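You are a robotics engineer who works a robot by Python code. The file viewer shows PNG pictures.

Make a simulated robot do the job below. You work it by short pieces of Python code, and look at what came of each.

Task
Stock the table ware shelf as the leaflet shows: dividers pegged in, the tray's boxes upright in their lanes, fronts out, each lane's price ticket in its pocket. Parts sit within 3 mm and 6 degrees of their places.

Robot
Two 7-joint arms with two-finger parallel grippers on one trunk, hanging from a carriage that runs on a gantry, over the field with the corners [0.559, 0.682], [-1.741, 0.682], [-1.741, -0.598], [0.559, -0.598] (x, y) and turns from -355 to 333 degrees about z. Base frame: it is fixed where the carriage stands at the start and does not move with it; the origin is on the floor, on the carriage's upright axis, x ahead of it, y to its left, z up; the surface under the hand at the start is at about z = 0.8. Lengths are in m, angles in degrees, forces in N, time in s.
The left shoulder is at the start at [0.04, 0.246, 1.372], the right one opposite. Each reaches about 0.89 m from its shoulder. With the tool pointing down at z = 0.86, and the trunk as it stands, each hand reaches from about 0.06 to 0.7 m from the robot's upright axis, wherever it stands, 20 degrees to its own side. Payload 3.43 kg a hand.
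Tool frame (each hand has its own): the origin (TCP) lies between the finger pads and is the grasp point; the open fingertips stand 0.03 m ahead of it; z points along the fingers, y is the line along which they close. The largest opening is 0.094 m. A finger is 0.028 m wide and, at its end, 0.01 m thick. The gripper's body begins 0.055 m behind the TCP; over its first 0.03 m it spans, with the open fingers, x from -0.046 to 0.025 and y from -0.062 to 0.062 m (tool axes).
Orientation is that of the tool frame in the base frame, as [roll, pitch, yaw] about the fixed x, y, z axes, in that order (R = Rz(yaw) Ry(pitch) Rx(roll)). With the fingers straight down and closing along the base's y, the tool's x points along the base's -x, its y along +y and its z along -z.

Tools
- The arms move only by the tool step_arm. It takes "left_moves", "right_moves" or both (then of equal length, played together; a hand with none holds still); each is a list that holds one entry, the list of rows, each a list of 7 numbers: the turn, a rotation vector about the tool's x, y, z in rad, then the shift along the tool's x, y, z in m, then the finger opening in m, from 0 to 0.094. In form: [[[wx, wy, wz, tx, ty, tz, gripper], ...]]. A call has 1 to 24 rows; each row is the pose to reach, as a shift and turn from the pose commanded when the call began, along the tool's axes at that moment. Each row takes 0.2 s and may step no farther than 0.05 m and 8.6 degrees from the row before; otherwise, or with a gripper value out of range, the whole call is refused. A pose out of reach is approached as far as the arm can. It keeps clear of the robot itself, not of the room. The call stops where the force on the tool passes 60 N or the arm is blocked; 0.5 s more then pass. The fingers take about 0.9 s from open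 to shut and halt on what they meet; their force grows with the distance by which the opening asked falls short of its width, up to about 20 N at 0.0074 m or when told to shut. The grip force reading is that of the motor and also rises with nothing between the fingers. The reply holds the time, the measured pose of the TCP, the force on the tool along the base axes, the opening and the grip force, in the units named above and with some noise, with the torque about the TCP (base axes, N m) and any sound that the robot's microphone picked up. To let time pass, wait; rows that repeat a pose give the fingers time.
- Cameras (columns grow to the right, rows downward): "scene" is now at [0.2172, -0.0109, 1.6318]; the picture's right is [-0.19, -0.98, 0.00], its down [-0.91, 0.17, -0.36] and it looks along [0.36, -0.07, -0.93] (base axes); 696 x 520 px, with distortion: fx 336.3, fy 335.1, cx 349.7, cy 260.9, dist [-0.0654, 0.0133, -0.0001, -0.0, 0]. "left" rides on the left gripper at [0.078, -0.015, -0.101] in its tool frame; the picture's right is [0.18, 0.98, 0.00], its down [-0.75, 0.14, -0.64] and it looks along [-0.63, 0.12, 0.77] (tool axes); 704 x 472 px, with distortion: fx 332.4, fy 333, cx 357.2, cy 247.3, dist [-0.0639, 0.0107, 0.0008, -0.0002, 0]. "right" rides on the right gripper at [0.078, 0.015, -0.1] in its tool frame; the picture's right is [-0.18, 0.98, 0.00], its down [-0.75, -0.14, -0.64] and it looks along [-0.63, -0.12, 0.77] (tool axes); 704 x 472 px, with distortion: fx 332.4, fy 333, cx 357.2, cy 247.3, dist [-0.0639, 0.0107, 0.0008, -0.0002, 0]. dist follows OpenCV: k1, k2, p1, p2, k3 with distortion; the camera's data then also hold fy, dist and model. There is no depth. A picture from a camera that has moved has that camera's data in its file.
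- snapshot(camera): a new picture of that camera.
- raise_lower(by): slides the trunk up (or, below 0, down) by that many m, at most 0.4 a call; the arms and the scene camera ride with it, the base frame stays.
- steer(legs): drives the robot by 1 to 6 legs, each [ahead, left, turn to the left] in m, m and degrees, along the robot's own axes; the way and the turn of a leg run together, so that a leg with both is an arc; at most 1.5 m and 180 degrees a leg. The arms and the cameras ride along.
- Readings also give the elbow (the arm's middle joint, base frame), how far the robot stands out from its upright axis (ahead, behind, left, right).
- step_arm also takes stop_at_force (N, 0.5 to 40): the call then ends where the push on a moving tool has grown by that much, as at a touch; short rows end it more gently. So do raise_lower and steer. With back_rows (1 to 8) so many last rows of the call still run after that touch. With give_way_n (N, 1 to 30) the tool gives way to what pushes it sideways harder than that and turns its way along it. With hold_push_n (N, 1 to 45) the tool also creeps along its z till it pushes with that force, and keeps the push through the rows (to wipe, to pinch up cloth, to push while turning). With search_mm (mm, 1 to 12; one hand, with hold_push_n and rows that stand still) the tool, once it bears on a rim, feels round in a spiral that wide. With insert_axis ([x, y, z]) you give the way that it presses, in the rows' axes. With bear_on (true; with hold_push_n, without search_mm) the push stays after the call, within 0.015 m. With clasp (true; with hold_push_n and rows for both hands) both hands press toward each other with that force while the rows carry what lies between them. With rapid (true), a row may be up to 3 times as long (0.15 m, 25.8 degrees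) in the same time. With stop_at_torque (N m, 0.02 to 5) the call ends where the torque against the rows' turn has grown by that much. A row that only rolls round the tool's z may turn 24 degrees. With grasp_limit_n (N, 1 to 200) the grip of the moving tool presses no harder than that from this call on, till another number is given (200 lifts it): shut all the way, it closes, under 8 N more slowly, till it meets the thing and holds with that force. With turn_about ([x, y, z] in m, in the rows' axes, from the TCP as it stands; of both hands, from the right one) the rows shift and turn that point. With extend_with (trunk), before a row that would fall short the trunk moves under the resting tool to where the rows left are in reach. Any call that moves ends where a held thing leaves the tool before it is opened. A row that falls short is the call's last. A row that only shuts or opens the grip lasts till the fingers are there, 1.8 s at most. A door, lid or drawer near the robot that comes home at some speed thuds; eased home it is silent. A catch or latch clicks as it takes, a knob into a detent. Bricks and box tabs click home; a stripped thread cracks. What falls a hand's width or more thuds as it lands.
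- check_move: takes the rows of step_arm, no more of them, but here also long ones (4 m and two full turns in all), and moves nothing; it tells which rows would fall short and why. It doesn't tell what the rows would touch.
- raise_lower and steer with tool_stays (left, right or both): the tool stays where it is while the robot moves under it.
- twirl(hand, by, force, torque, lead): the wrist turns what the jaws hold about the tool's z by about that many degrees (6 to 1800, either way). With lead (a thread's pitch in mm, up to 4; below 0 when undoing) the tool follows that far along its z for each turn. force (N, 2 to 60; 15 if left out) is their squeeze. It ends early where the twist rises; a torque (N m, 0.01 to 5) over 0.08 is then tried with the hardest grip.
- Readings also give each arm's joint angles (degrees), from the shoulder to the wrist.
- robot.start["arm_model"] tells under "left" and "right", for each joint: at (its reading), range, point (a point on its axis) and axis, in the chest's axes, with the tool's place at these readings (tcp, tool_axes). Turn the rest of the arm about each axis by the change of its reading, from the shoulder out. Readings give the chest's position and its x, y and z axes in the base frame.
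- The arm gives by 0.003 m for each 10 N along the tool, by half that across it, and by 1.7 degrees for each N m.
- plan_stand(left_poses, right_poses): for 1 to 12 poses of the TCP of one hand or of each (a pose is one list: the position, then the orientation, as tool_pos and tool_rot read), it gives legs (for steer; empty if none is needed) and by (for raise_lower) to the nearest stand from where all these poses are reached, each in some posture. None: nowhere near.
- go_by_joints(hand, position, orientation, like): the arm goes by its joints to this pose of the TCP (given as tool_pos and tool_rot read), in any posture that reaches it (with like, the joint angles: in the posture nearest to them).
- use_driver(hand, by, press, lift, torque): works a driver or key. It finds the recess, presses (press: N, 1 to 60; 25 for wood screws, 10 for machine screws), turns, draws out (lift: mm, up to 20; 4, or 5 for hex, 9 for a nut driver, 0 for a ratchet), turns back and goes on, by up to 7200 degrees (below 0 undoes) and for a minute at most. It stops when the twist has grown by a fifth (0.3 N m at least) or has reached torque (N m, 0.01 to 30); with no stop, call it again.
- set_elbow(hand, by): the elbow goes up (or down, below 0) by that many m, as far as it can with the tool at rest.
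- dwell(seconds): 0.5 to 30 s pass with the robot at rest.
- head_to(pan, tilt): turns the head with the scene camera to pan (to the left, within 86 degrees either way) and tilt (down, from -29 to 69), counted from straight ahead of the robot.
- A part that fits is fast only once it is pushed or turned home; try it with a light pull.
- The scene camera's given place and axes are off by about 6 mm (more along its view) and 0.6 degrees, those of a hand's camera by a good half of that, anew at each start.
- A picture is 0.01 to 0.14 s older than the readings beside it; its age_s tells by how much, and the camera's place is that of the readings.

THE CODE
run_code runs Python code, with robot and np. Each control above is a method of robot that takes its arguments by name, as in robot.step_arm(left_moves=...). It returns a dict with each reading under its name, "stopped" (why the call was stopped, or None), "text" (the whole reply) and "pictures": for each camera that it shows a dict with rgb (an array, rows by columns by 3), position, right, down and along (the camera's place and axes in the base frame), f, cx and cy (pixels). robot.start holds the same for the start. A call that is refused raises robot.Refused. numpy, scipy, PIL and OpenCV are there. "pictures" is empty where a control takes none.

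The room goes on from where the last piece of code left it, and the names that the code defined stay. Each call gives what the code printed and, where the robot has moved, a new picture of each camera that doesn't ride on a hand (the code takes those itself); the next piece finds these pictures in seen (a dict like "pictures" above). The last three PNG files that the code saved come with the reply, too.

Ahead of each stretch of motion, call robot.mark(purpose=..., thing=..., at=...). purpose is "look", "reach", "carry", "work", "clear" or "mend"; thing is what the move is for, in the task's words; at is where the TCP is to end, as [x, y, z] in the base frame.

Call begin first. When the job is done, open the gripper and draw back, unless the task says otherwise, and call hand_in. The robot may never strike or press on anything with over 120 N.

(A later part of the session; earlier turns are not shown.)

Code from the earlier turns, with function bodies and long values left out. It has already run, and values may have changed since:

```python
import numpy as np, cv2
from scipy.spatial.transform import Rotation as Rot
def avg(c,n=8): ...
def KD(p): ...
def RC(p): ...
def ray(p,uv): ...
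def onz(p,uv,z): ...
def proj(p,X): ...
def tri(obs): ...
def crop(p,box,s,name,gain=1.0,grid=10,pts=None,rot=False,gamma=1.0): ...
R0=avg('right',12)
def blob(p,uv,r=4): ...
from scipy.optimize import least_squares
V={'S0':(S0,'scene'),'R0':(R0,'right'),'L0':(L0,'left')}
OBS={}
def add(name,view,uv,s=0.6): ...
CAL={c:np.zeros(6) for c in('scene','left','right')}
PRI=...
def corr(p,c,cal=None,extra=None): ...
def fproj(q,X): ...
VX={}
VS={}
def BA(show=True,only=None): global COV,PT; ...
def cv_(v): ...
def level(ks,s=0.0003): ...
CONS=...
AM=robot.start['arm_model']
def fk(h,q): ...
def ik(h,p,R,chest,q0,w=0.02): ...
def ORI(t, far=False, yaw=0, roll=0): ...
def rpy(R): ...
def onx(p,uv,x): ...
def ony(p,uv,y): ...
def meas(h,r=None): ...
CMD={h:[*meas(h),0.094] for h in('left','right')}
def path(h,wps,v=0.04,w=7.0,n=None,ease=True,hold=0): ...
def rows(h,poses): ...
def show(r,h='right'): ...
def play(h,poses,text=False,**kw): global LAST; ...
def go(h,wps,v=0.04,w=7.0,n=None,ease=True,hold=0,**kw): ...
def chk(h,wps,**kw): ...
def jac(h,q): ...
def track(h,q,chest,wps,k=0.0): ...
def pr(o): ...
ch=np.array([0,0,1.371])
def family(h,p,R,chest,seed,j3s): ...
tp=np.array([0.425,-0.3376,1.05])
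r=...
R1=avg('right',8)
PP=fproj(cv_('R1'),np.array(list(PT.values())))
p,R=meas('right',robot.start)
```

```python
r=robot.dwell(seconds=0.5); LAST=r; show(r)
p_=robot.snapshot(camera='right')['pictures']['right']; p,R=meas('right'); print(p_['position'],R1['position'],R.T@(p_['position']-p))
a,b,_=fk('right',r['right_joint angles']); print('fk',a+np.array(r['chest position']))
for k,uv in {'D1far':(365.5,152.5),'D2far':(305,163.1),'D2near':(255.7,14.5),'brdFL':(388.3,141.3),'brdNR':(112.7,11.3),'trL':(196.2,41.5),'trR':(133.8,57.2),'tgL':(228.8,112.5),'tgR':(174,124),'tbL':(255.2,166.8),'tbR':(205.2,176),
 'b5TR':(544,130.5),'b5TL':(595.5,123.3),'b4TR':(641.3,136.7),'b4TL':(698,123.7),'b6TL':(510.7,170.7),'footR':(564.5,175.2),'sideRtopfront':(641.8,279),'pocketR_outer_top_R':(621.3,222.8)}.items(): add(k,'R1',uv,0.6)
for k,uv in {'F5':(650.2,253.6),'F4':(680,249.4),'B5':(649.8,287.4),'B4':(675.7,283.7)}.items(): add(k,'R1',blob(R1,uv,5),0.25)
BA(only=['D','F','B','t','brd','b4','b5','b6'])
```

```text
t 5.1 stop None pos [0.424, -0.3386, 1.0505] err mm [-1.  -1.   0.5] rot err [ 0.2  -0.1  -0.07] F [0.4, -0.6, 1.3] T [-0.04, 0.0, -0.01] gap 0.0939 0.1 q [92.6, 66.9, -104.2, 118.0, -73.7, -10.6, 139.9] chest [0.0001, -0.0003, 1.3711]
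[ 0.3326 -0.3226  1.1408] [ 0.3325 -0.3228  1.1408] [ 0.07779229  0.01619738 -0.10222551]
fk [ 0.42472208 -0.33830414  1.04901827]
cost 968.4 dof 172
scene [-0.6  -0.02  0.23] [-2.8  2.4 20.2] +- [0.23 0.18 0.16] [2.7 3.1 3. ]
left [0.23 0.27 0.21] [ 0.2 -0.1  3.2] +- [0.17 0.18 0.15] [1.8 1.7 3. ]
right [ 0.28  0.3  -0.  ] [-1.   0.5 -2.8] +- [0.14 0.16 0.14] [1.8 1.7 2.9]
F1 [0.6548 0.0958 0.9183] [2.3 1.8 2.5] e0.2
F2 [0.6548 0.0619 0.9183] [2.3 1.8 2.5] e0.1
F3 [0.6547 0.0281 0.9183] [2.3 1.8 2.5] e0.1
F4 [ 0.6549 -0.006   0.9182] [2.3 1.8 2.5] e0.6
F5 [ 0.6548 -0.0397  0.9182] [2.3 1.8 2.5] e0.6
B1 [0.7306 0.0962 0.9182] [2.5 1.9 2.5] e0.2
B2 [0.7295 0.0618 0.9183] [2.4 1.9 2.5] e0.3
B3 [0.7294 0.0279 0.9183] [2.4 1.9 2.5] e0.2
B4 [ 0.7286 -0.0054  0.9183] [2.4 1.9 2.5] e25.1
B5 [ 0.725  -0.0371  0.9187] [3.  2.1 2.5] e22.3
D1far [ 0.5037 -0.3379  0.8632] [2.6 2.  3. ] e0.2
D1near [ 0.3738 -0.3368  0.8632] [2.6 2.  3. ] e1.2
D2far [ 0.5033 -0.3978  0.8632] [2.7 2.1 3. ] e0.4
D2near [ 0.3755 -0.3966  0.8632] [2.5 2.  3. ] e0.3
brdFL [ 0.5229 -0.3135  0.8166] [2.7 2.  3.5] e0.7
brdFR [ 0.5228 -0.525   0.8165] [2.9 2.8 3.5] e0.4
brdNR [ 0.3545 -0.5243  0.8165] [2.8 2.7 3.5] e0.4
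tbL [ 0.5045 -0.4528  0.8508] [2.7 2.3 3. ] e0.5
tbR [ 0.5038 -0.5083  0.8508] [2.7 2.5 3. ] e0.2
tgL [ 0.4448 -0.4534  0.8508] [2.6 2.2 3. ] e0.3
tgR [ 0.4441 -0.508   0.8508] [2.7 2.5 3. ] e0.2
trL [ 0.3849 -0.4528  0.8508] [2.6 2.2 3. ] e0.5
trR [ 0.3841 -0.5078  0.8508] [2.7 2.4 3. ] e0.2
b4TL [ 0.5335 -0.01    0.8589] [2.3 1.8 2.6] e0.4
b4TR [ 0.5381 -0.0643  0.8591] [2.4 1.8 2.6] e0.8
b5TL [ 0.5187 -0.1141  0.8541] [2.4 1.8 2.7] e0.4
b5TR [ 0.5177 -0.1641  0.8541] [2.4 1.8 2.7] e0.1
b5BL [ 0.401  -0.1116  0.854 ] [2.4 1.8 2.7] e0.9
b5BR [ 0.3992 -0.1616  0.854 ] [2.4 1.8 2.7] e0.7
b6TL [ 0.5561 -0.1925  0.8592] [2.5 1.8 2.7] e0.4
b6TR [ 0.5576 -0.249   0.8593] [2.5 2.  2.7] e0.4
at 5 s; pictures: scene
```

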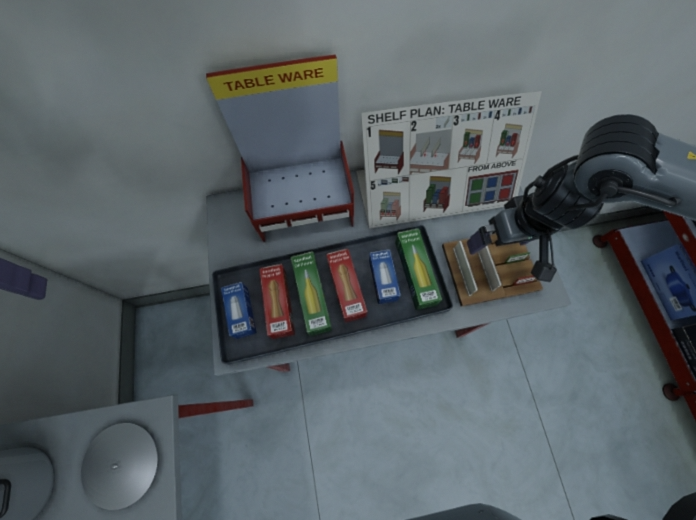

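```python
OBS['B5']=[o for o in OBS['B5'] if o[0]!='R1']
add('B4','R1',blob(R1,(649.8,287.4),5),0.25); add('B3','R1',blob(R1,(675.7,283.7),5),0.25)
VS['R1']=VS['R0']=VS['L0']=np.r_[[0.001]*3,[0.0007]*3]
BA(only=['D','F','B','t','brd','foot'])
chk('right',[((0.4385,-0.3375,0.915),ORI(8),0.03)])
```

```text
cost 84.5 dof 172
scene [-0.37 -0.03  0.28] [-2.   4.2 19.8] +- [0.22 0.18 0.15] [2.6 3.1 3.1]
left [0.04 0.17 0.17] [ 0.4 -0.3  2.7] +- [0.16 0.17 0.15] [1.9 1.7 3. ]
right [ 0.22  0.26 -0.03] [-0.9  1.5 -3. ] +- [0.15 0.16 0.13] [1.9 1.8 3. ]
F1 [0.6559 0.0948 0.9196] [2.7 1.8 2.9] e0.1
F2 [0.6559 0.061  0.9196] [2.7 1.8 2.9] e0.0
F3 [0.6558 0.0272 0.9196] [2.7 1.8 2.9] e0.0
F4 [ 0.6557 -0.0068  0.9196] [2.7 1.8 2.9] e0.2
F5 [ 0.6556 -0.0405  0.9196] [2.7 1.8 2.9] e0.1
B1 [0.7318 0.0952 0.9195] [2.9 2.  3. ] e0.2
B2 [0.7307 0.0608 0.9196] [2.9 1.9 2.9] e0.2
B3 [0.7305 0.0269 0.9197] [2.9 1.9 3. ] e0.2
B4 [ 0.7304 -0.0069  0.9196] [2.9 1.9 3. ] e0.2
B5 [ 0.7303 -0.0408  0.9196] [2.9 1.9 3. ] e0.1
footL [0.6254 0.1456 0.8013] [3.  2.1 3.5] e0.2
footR [ 0.6242 -0.0931  0.8015] [2.9 2.  3.4] e0.3
D1far [ 0.5044 -0.3384  0.8648] [2.8 2.2 3.4] e0.2
D1near [ 0.3748 -0.3371  0.8649] [2.6 2.2 3.5] e1.1
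D2far [ 0.504  -0.3981  0.8648] [2.8 2.4 3.5] e0.3
D2near [ 0.3764 -0.3969  0.8648] [2.6 2.3 3.5] e0.2
brdFL [ 0.5236 -0.314   0.8183] [2.9 2.2 4. ] e0.6
brdFR [ 0.5235 -0.5255  0.8183] [3.1 3.1 4. ] e0.3
brdNR [ 0.3555 -0.5245  0.8182] [2.8 3.1 4. ] e0.5
tbL [ 0.5051 -0.4529  0.8528] [2.9 2.6 3.5] e0.6
tbR [ 0.5044 -0.5083  0.8528] [2.9 2.9 3.5] e0.1
tgL [ 0.4455 -0.4535  0.8528] [2.8 2.6 3.5] e0.3
tgR [ 0.4449 -0.508   0.8528] [2.8 2.8 3.5] e0.1
trL [ 0.3858 -0.4529  0.8528] [2.7 2.5 3.5] e0.5
trR [ 0.385  -0.5078  0.8528] [2.8 2.8 3.5] e0.2
6 every row is in reach
at 5 s; pictures: scene
```

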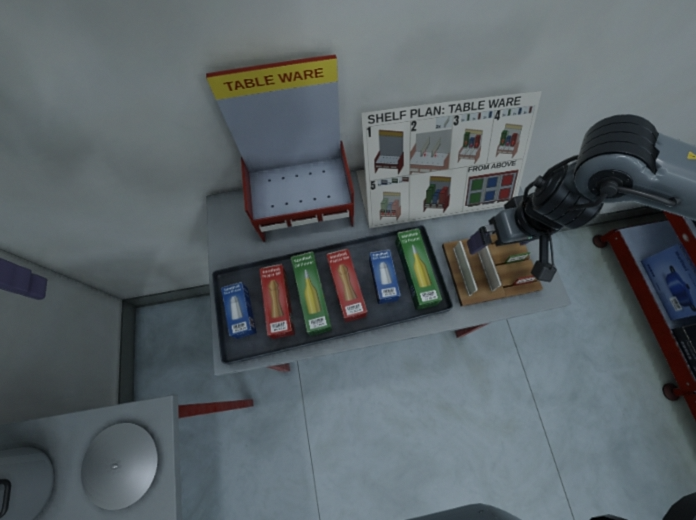

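```python
go('right',[((0.437,-0.3375,0.915),ORI(8,yaw=-0.4),0.03)],hold=1)
R2=avg('right',8); V['R2']=(R2,'right'); VS['R2']=VS['R1']
p,R=meas('right'); print(R.T@(R2['position']-p))
PP=fproj(cv_('R2'),np.array(list(PT.values())))
crop(R2,(0,0,704,330),2.2,'a.png',1.3,grid=50,pts=PP)
crop(R2,(220,80,460,300),6,'b.png',1.4,pts=PP)
crop(R2,(40,60,250,290),6,'c.png',1.4,pts=PP)
```

```text
t 6.7 stop None pos [0.4377, -0.3386, 0.9137] err mm [ 0.7 -1.1 -1.3] rot err [-0.1   0.2   0.19] F [0.1, -0.3, 0.2] T [0.01, 0.0, -0.02] gap 0.0296 0.2 q [77.1, 59.1, -109.5, 102.8, -55.1, -18.1, 130.1] chest [-0.0003, 0.0004, 1.3733]
[ 0.07745485  0.01490305 -0.10329344]
at 7 s; pictures: scene, a.png, b.png, c.png
```

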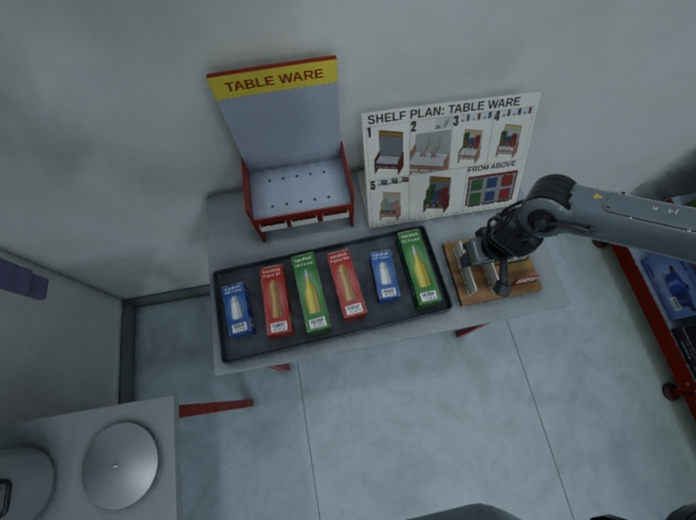

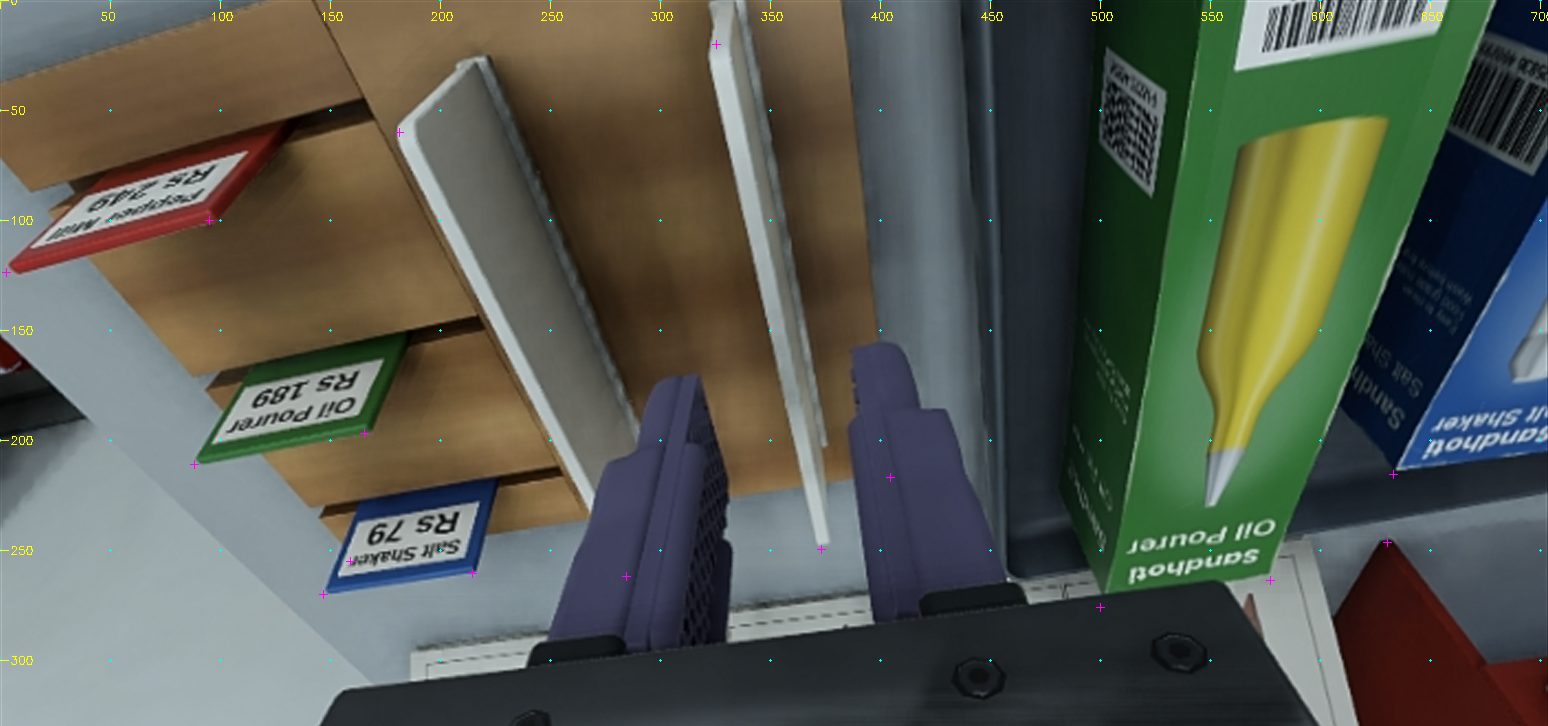

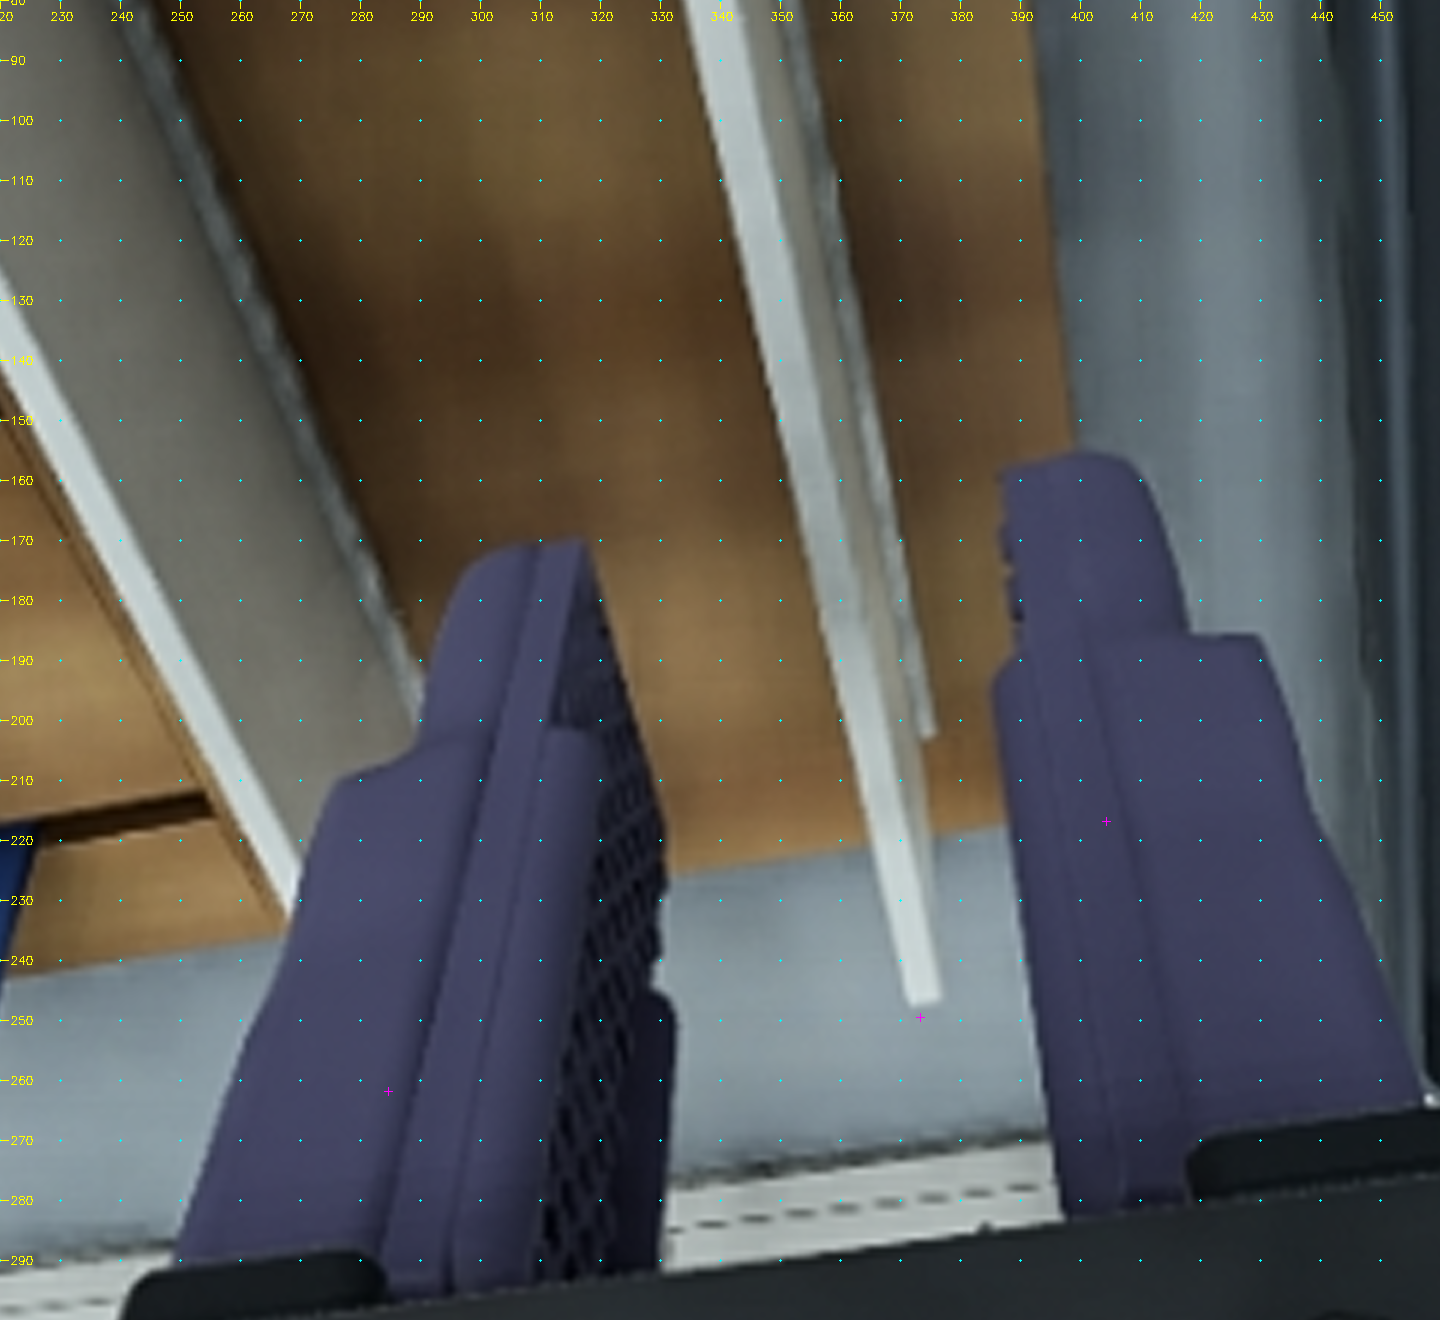

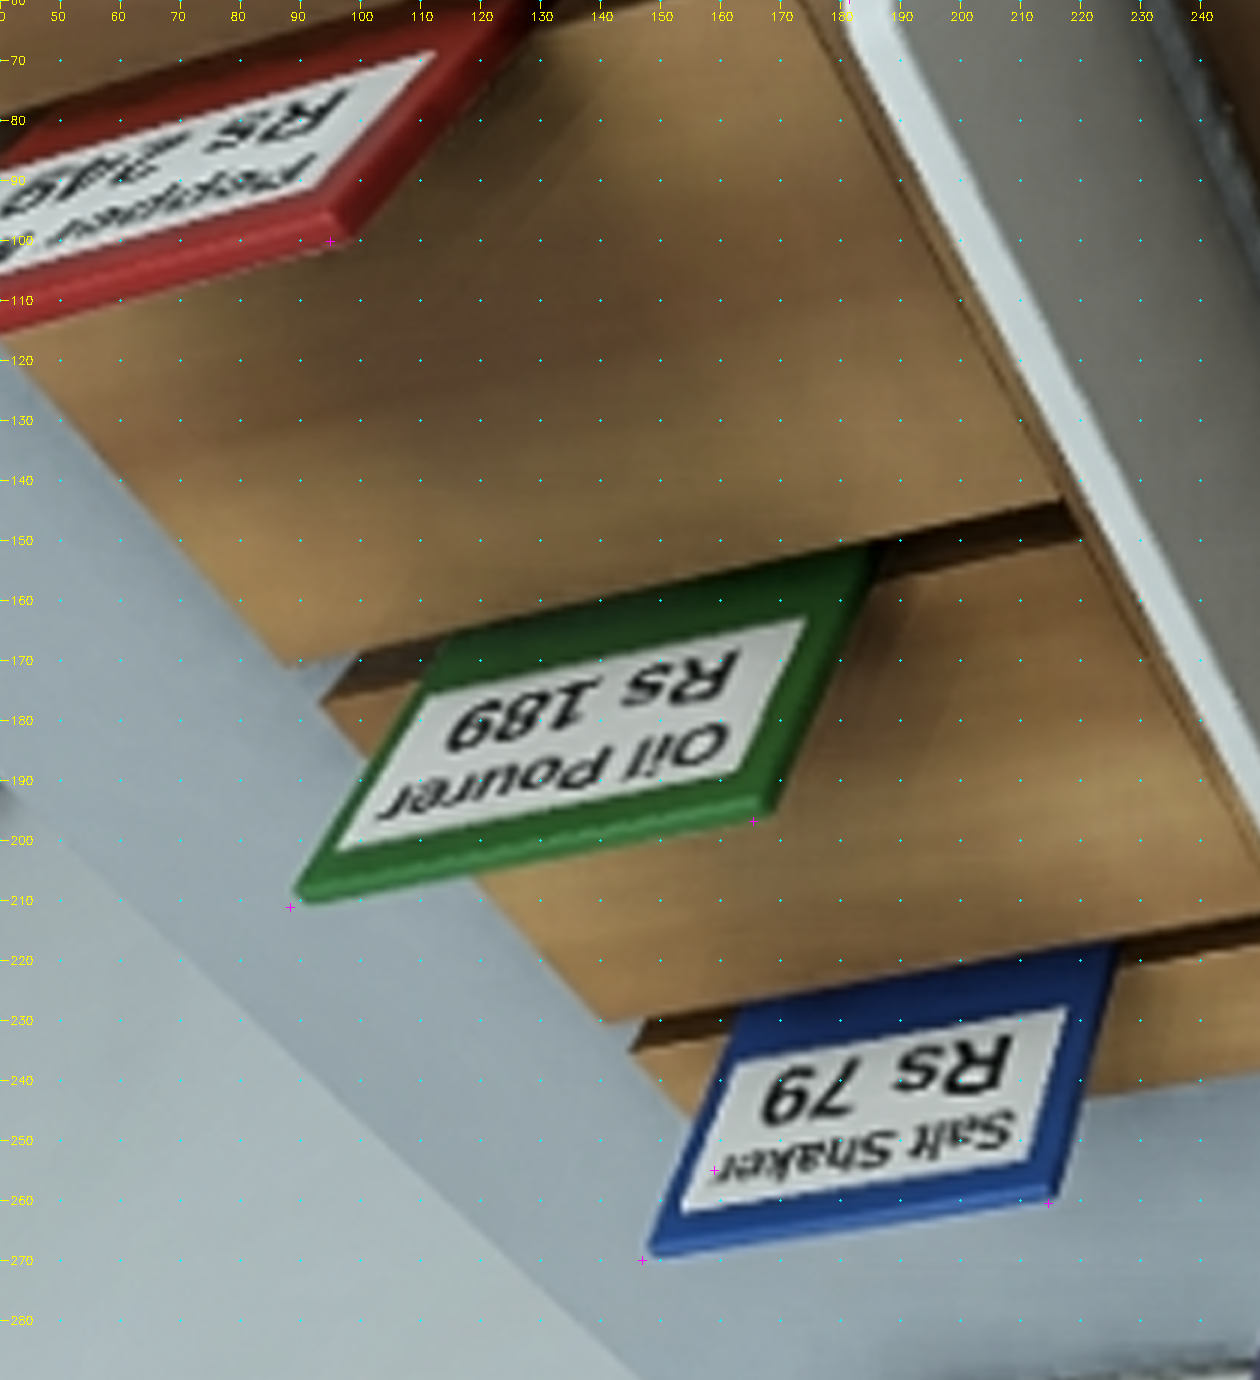

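```python
for k,uv in {'D1far':(374,247),'trL':(97,97),'tgL':(168.3,194),'tgR':(89.7,209.2),'tbL':(216,258.3),'tbR':(148.3,268.4),'b5TR':(634.3,213.5),'b6TL':(577.5,261.5),'footR':(631,244.5)}.items(): add(k,'R2',uv,0.7)
for k,d in {'lgTL':{'R2':(163,188.4),'R1':(224,110)},'lgTR':{'R2':(95.7,202),'R1':(177.2,119)},'lgBL':{'R2':(174.6,162.6),'R1':(230,95.2)},'lgBR':{'R2':(111.6,175.7),'R1':(184.7,104.6)},
 'lbTL':{'R2':(211,253.2),'R1':(250.4,163.2)},'lbTR':{'R2':(153.1,262.3),'R1':(207.7,171.8)},'lbBL':{'R2':(218,227.6),'R1':(254.7,149.2)},'lbBR':{'R2':(163,237),'R1':(213.4,156.7)},
 'slotgN':{'R2':(88,171.4),'R1':(167,103.6),'R0':(228.6,87)},'slotgF':{'R2':(92.7,177.3),'R1':(169,108.6)},'slotbN':{'R2':(141,230.6),'R1':(196.7,154.3)},'slotbF':{'R2':(144.5,235.2),'R1':(198.3,158.3)},
 'slotgNin':{'R2':(217,142.8),'R1':(259.3,82.2),'R0':(290,74)},'slotbNin':{'R2':(254,211.7),'R1':(280,137.5),'R0':(301,113.2)},
 'D1footfarL':{'R2':(376,202.8),'R1':(367.2,129.5),'R0':(359.6,108)}}.items():
    for v,uv in d.items(): add(k,v,uv,0.5)
CONS.append(level(['slotgN','slotgF','slotbN','slotbF','slotgNin','slotbNin','brdFL']))
OBS['D2near']=[(v,uv,2.0) for v,uv,s in OBS['D2near']];OBS['D1near']=[(v,uv,2.0) for v,uv,s in OBS['D1near']]
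VS['R2']=VS['R1']=VS['R0']=VS['L0']=np.r_[[0.001]*3,[0.0012]*3]
BA(only=['D','F3','t','brd','foot','l','slot'])
for v in VX: print(v,np.degrees(VX[v][:3]).round(2),(RC(V[v][0]).T@VX[v][3:]*1000).round(1))
crop(R2,(165,0,365,110),8,'a.png',1.4)
```

```text
cost 94.9 dof 220
scene [-0.4  -0.04  0.29] [-2.   3.7 19.1] +- [0.22 0.18 0.15] [2.7 3.1 3.2]
left [0.02 0.2  0.18] [ 0.8 -0.2  2.4] +- [0.16 0.17 0.15] [1.9 1.7 3.1]
right [ 0.2   0.23 -0.02] [-1.3  1.5 -3. ] +- [0.14 0.15 0.13] [1.9 1.8 3.1]
F3 [0.6565 0.0274 0.9188] [2.8 1.9 2.9] e0.0
footL [0.6262 0.1461 0.8   ] [3.  2.2 3.4] e0.3
footR [ 0.6249 -0.093   0.8002] [2.9 2.  3.3] e0.3
D1far [ 0.505  -0.3391  0.8633] [2.8 2.2 3.2] e0.4
D1near [ 0.375  -0.3377  0.8633] [3.3 3.  3.2] e1.2
D2far [ 0.5047 -0.3988  0.8633] [2.8 2.3 3.2] e0.2
D2near [ 0.3766 -0.3976  0.8633] [2.9 2.6 3.2] e0.2
brdFL [ 0.5245 -0.3144  0.8163] [2.8 2.2 3.2] e0.6
brdFR [ 0.5242 -0.5269  0.8163] [3.1 2.9 3.3] e0.3
brdNR [ 0.3555 -0.5258  0.8163] [2.9 2.7 3.3] e0.4
tbL [ 0.5053 -0.4537  0.8519] [2.9 2.5 3.1] e0.6
tbR [ 0.5047 -0.5093  0.8519] [2.9 2.7 3.1] e0.2
tgL [ 0.4456 -0.4539  0.8519] [2.8 2.4 3.1] e0.5
tgR [ 0.4449 -0.509   0.8519] [2.8 2.7 3.1] e0.4
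trL [ 0.3856 -0.4536  0.8519] [2.7 2.4 3.1] e0.6
trR [ 0.385  -0.5086  0.8519] [2.8 2.6 3.1] e0.2
lgTL [ 0.4456 -0.4606  0.844 ] [2.9 2.7 3.5] e0.0
lgTR [ 0.4426 -0.5049  0.8487] [2.9 2.9 3.4] e0.3
lgBL [ 0.441  -0.4576  0.8237] [2.9 2.8 3.8] e0.1
lgBR [ 0.4399 -0.5042  0.8249] [3.  3.  3.7] e0.3
lbTL [ 0.5025 -0.4576  0.8484] [3.1 2.7 3.5] e0.4
lbTR [ 0.5032 -0.5063  0.8478] [3.1 3.  3.5] e0.3
lbBL [ 0.5007 -0.4575  0.8239] [3.2 2.8 3.8] e0.2
lbBR [ 0.4994 -0.5044  0.8252] [3.2 3.1 3.7] e0.2
slotgN [ 0.4374 -0.5261  0.8164] [2.9 2.8 3.2] e0.4
slotgF [ 0.4426 -0.5268  0.8163] [2.9 2.8 3.2] e0.1
slotbN [ 0.4967 -0.5265  0.8163] [3.  2.8 3.2] e0.3
slotbF [ 0.5019 -0.5271  0.8163] [3.  2.8 3.2] e0.2
slotgNin [ 0.4376 -0.4279  0.8163] [2.8 2.4 3.2] e0.2
slotbNin [ 0.4972 -0.4281  0.8163] [2.8 2.4 3.2] e0.3
D1footfarL [ 0.5054 -0.335   0.8194] [2.9 2.2 3.5] e0.3
S0 [-0.01 -0.    0.  ] [-0.  0. -0.]
R0 [-0.    0.04  0.  ] [-0.6  0.6  0.2]
L0 [0.   0.01 0.01] [ 0.   0.3 -0.2]
R1 [ 0.02 -0.01 -0.02] [ 0.5 -0.3 -0.3]
R2 [-0.01 -0.01  0.02] [ 0.3 -0.9  0.7]
at 7 s; pictures: a.png
```

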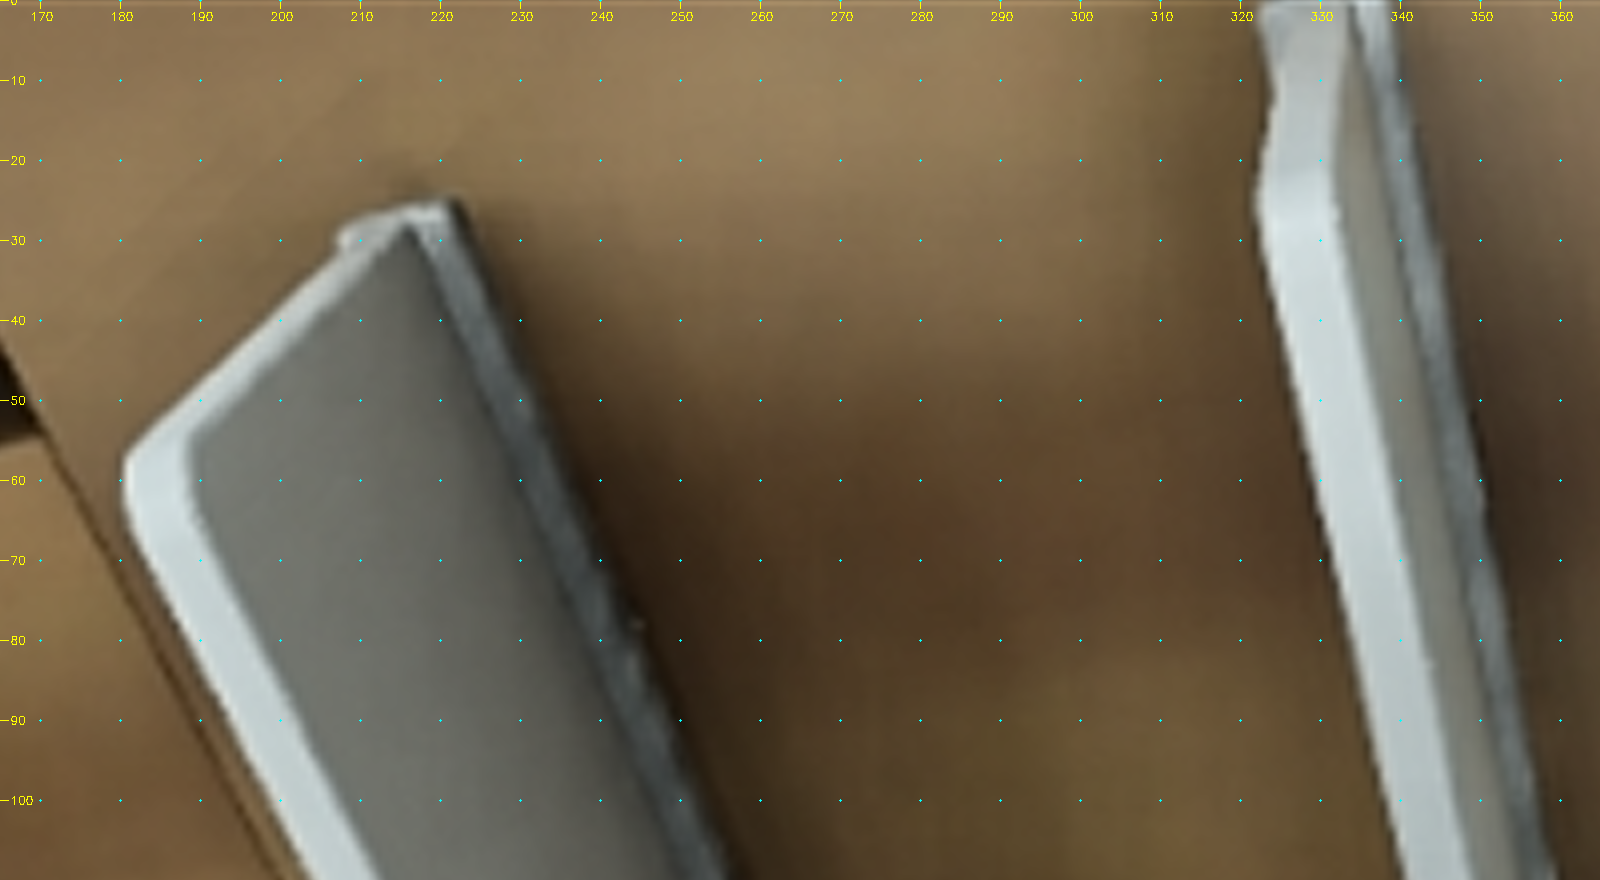

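```python
# nominal mount
p,R=meas('right'); 
Ms=[ (meas('right',rr)[1].T@RC(pp).T) for rr,pp in ((robot.start,R0),(LAST,R2))]
a=np.array([-0.078,-0.015,0.1]); print('dir to TCP',a/np.linalg.norm(a)); print(Ms[0].T.round(4),Ms[1].T.round(4))
MR=Rot.from_matrix(np.array(Ms)).mean().as_matrix()  # columns right,down,along in tool axes
MP=np.array([0.078,0.015,-0.1])
def toolcam():
    q=dict(R2); q['position']=MP.copy(); q['right'],q['down'],q['along']=MR.T; return corr(q,'right')
def tool_from_cam(p):
    R=RC(p).T@MR.T; return np.array(p['position'])-R@MP,R
TC=toolcam()
print(tool_from_cam(R2)[0],p)
for nm_,gap,uvm,uvp in (('R2',0.0296,(317,170),(386.5,158.5)),):
    print(ony(TC,[uvm],-gap/2),ony(TC,[uvp],gap/2), onx(TC,[uvm,uvp],0.009))
print('D1 top line',onz(cv_('R2'),[(327.3,30),(344.5,100),(361,180),(374,247)],0.8633).round(4))
print('D2 top line',onz(cv_('R2'),[(186,66),(207,105),(221.5,130),(268,226)],0.8633).round(4))
print('D2 foot near',onz(cv_('R2'),[(207,29.5),(221,25.5)],0.8193).round(4), onz(cv_('R2'),[(222.5,24.7)],0.8163))
crop(R1,(215,130,545,300),5,'a.png',2.2)
crop(R2,(235,140,470,300),7,'b.png',2.2)
```

```text
dir to TCP [-0.61077456 -0.11745665  0.7830443 ]
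[[-1.842e-01  9.829e-01  7.000e-04]
 [-7.521e-01 -1.405e-01 -6.439e-01]
 [-6.328e-01 -1.191e-01  7.651e-01]] [[-0.183   0.9831 -0.0026]
 [-0.7536 -0.1419 -0.6418]
 [-0.6314 -0.1155  0.7668]]
[ 0.43771307 -0.33845767  0.91691477] [ 0.4377 -0.3386  0.9137]
[[ 0.01685677 -0.0148      0.02867484]] [[ 0.04526495  0.0148     -0.03191667]] [[ 0.009      -0.01842748  0.04536616]
 [ 0.009       0.01578985  0.0448684 ]]
D1 top line [[ 0.3791 -0.3388  0.8633]
 [ 0.4074 -0.3381  0.8633]
 [ 0.4513 -0.3384  0.8633]
 [ 0.5051 -0.3393  0.8633]]
D2 top line [[ 0.3798 -0.3989  0.8633]
 [ 0.3969 -0.3984  0.8633]
 [ 0.4094 -0.3977  0.8633]
 [ 0.4729 -0.3993  0.8633]]
D2 foot near [[ 0.3764 -0.4017  0.8193]
 [ 0.3763 -0.3941  0.8193]] [[ 0.37658395 -0.39427116  0.8163    ]]
at 7 s; pictures: a.png, b.png
```

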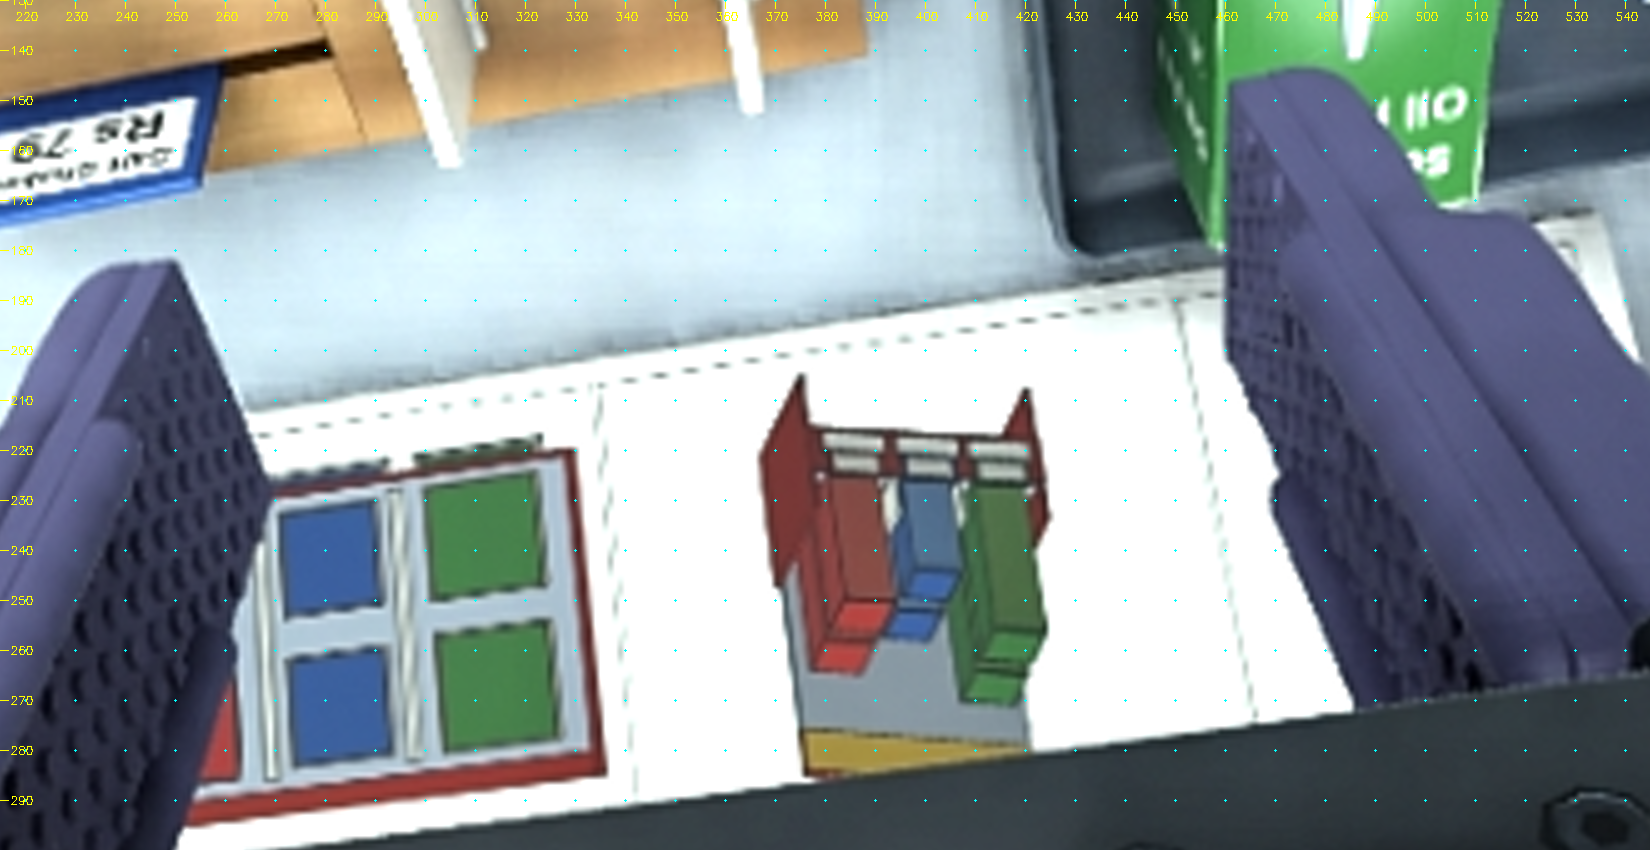

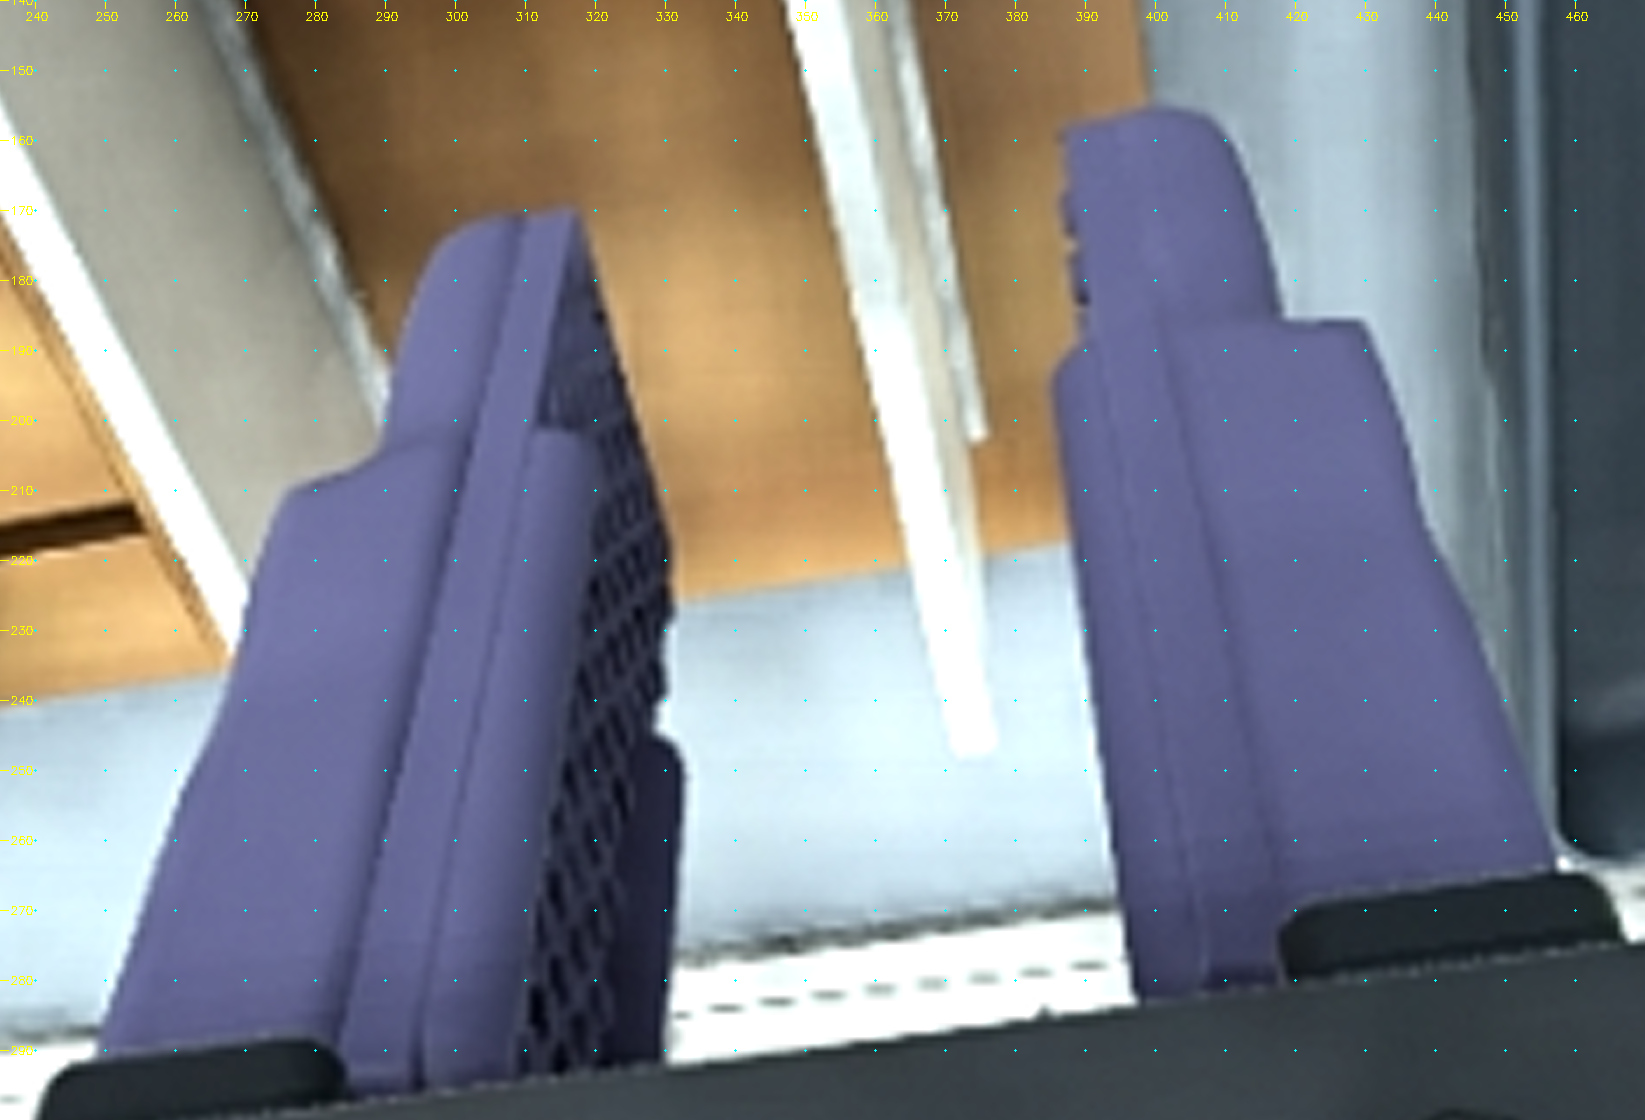

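```python
def fitf(obs):
    def f(x):
        return np.concatenate([fproj(TC,np.array([[x[0],x[1]+s*(g/2+x[3]),x[2]]]))[0]-uv for s,g,uv in obs])
    s=least_squares(f,[0.01,0,0.03,0],x_scale=0.001); return 'x,y0,z,d',(s.x*1000).round(1),s.fun.round(1)
print('tip near',fitf([(-1,.0939,(250,182)),(1,.0939,(461,146.5)),(-1,.0296,(317,170)),(1,.0296,(386.5,158.5))]))
print('tip far',fitf([(-1,.0939,(269,228.5)),(1,.0939,(460,201)),(-1,.0296,(331,218))]))
print('pad start',fitf([(-1,.0939,(242.5,216)),(1,.0939,(471,179)),(-1,.0296,(320,204)),(1,.0296,(385.3,193))]))
print('shoulder outer',fitf([(-1,.0939,(198,225)),(1,.0939,(521,174)),(-1,.0296,(276,210)),(1,.0296,(429.7,186))]))
print('pad far start',fitf([(-1,.0939,(262,257)),(1,.0939,(469,228)),(-1,.0296,(332.5,248))]))
print('outer edge base', onx(TC,[(457,264),(249,290)],0.014), 'inner', onx(TC,[(397,283),(309,292)],0.014))
print('black', onx(TC,[(464,266),(418,273),(243,293),(283,290)],0.02))
```

```text
tip near ('x,y0,z,d', array([14.8,  0.1, 32.8,  0.9]), array([-0.2,  0.3, -0.3, -0.4,  0.3,  0.3,  0.2, -0.2]))
tip far ('x,y0,z,d', array([-11. ,  -0.1,  30.8,   0.3]), array([ 0.1,  0.4, -0.2, -1.5,  0.2,  1.2]))
pad start ('x,y0,z,d', array([13.3,  0.3,  6.6, -2. ]), array([-0. ,  0.2,  0. ,  0.5, -0. , -0.6,  0. , -0.1]))
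shoulder outer ('x,y0,z,d', array([16.3,  0.3,  1. , 13.9]), array([ 0.2, -0.6,  0. , -1.3, -0. ,  1.3, -0.1,  0.7]))
pad far start ('x,y0,z,d', array([-9.6,  0.1,  7. , -1.8]), array([ 0.1,  0.8, -0. , -0.2, -0.1, -0.5]))
outer edge base [[ 0.014       0.02978748 -0.03724793]
 [ 0.014      -0.03022796 -0.03653185]] inner [[ 0.014       0.01297622 -0.0413294 ]
 [ 0.014      -0.01143786 -0.04042599]]
black [[ 0.02        0.02978469 -0.04436157]
 [ 0.02        0.01849219 -0.04462881]
 [ 0.02       -0.02765103 -0.04353092]
 [ 0.02       -0.01630493 -0.04433717]]
at 7 s; pictures: none, as the robot has not moved
```

```python
FING=[(-1,.0939,(250,182),1),(1,.0939,(461,146.5),1),(-1,.0296,(317,170),1),(1,.0296,(386.5,158.5),1),(-1,.0939,(269,228.5),-1),(1,.0939,(460,201),-1),(-1,.0296,(331,218),-1)]
CALCONS=[]
def fingcon(cal):
    q=dict(R2); q['position']=MP.copy(); q['right'],q['down'],q['along']=MR.T; q=corr(q,'right',cal)
    X=np.array([[0.0132*sx,s*(g/2+0.0006),0.030] for s,g,uv,sx in FING])
    return ((fproj(q,X)-np.array([f[2] for f in FING]))/1.5).ravel()
CALCONS.append(fingcon)
import inspect
def BA(show=True,only=None):
    global PT,TC
    names=[k for k,o in OBS.items() if len(o)>=2]
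    views=list(V); cams=['scene','left','right']
    X0=np.array([PT[k] if k in PT else tri([(cv_(v),uv) for v,uv,s in OBS[k]])[0] for k in names])
    byv={v:[(i,uv,s) for i,k in enumerate(names) for vv,uv,s in OBS[k] if vv==v] for v in views}
    pre={v:([b[0] for b in byv[v]],np.array([b[1] for b in byv[v]]),np.array([b[2] for b in byv[v]])[:,None]) for v in views if byv[v]}
    nv=len(views)
    def unpack(x):
        cal={c:x[6*i:6*i+6] for i,c in enumerate(cams)}
        ex={v:x[18+6*i:24+6*i] for i,v in enumerate(views)}
        return cal,ex,x[18+6*nv:].reshape(-1,3)
    def res(x):
        cal,ex,X=unpack(x); r=[cal[c]/PRI[c] for c in cams]+[ex[v]/VS.get(v,np.r_[[0.001]*3,[0.0008]*3]) for v in views]
        for v,(idx,uv,s) in pre.items():
            q=corr(V[v][0],V[v][1],cal,ex[v]); r.append(((fproj(q,X[idx])-uv)/s).ravel())
        D=dict(zip(names,X))
        for f in CONS: r.append(np.atleast_1d(f(D)))
        for f in CALCONS: r.append(f(cal))
        return np.concatenate(r)
    x0=np.r_[np.concatenate([CAL[c] for c in cams]),np.concatenate([VX.get(v,np.zeros(6)) for v in views]),X0.ravel()]
    s=least_squares(res,x0,x_scale=0.001,loss='soft_l1',f_scale=2.0,max_nfev=25)
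    cal,ex,X=unpack(s.x); CAL.update(cal); VX.update(ex); PT=dict(zip(names,X)); TC=toolcam()
    C=np.linalg.inv(s.jac.T@s.jac); sd=np.sqrt(np.diag(C))
    print('cost',round(2*s.cost,1),'dof',len(s.fun)-len(s.x))
    for i,c in enumerate(cams): print(c,np.degrees(cal[c][:3]).round(2),(cal[c][3:]*1000).round(1),'+-',np.degrees(sd[6*i:6*i+3]).round(2),(sd[6*i+3:6*i+6]*1000).round(1))
    for i,k in enumerate(names):
        e=max(np.abs(fproj(cv_(v),PT[k][None])[0]-uv).max() for v,uv,s_ in OBS[k])
        if e<2.5 and (not show or (only and not any(k.startswith(o) for o in only))): continue
        print(k,PT[k].round(4),(sd[18+6*nv+3*i:21+6*nv+3*i]*1000).round(1),'e%.1f'%e)
def tcp_of(v):
    q=cv_(v); Rc=np.array([q['right'],q['down'],q['along']]); Rt=np.array([TC['right'],TC['down'],TC['along']])
    R=Rc.T@Rt; return q['position']-R@TC['position'],R
BA(only=['D','F3','foot','brdFL']); print(fingcon(CAL).round(1))
pt,Rt=tcp_of('R2'); print('tcp',pt,rpy(Rt))
ln=onz(cv_('R2'),[(327.3,30),(344.5,100),(361,180),(374,247)],PT['D1far'][2]); print(ln.round(4))
tgt=np.array([PT['D1far'][0]-0.0645-0.002,ln[:,1].mean(),PT['D1far'][2]-0.007]); print(tgt,tgt-pt)
go('right',[(CMD['right'][0]+tgt-pt,ORI(8,yaw=-0.4),0.02)],v=0.025,hold=1)
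R3=avg('right',6); V['R3']=(R3,'right'); print(tcp_of('R3')[0])
crop(R3,(0,0,704,330),2.2,'a.png',1.4,grid=50,pts=fproj(cv_('R3'),np.array(list(PT.values()))))
```

```text
cost 99.1 dof 234
scene [-0.34 -0.03  0.21] [-2.2  2.5 18.3] +- [0.21 0.18 0.14] [2.6 2.8 2.2]
left [-0.01  0.22  0.09] [0.4 0.4 2.1] +- [0.16 0.17 0.14] [1.8 1.7 2.4]
right [ 0.19  0.27 -0.09] [-1.1  4.  -2.9] +- [0.14 0.15 0.12] [0.5 0.5 1. ]
F3 [0.6576 0.0275 0.9204] [1.7 1.3 1.6] e0.1
footL [0.6272 0.146  0.8016] [2.1 1.9 2.3] e0.3
footR [ 0.6262 -0.0929  0.8018] [1.8 1.3 2.1] e0.3
D1far [ 0.5067 -0.3391  0.865 ] [1.5 1.  1.9] e0.4
D1near [ 0.3767 -0.3379  0.865 ] [2.2 2.4 2. ] e1.1
D2far [ 0.5065 -0.3988  0.865 ] [1.5 1.2 2. ] e0.2
D2near [ 0.3784 -0.3978  0.865 ] [1.5 1.6 2. ] e0.2
brdFL [ 0.5261 -0.3144  0.8181] [1.5 1.1 2. ] e0.6
D1footfarL [ 0.5071 -0.335   0.8211] [1.7 1.  2.4] e0.3
[-0.4  0.4 -0.   0.1  0.3  0.4 -0.1  0.2  0.  -0.1  0.3 -1.3 -0.   0.4]
tcp [ 0.43801118 -0.33935727  0.91752443] [179.99759256   7.74880813 179.81443836]
[[ 0.3808 -0.339   0.865 ]
 [ 0.4091 -0.3382  0.865 ]
 [ 0.453  -0.3385  0.865 ]
 [ 0.5068 -0.3393  0.865 ]]
[ 0.44023089 -0.33878146  0.85801774] [ 0.00221972  0.00057581 -0.05950669]
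t 8.3 stop None pos [0.4395, -0.3359, 0.8547] err mm [ 0.3  1.  -0.8] rot err [-0.  -0.   0.1] F [-0.5, 1.1, 0.2] T [-0.04, 0.02, -0.02] gap 0.0196 0.1 q [71.6, 54.2, -112.6, 95.1, -46.6, -18.7, 127.0] chest [-0.0012, -0.001, 1.3724]
[ 0.4388533  -0.33516659  0.85631536]
at 8 s; pictures: scene, a.png
```

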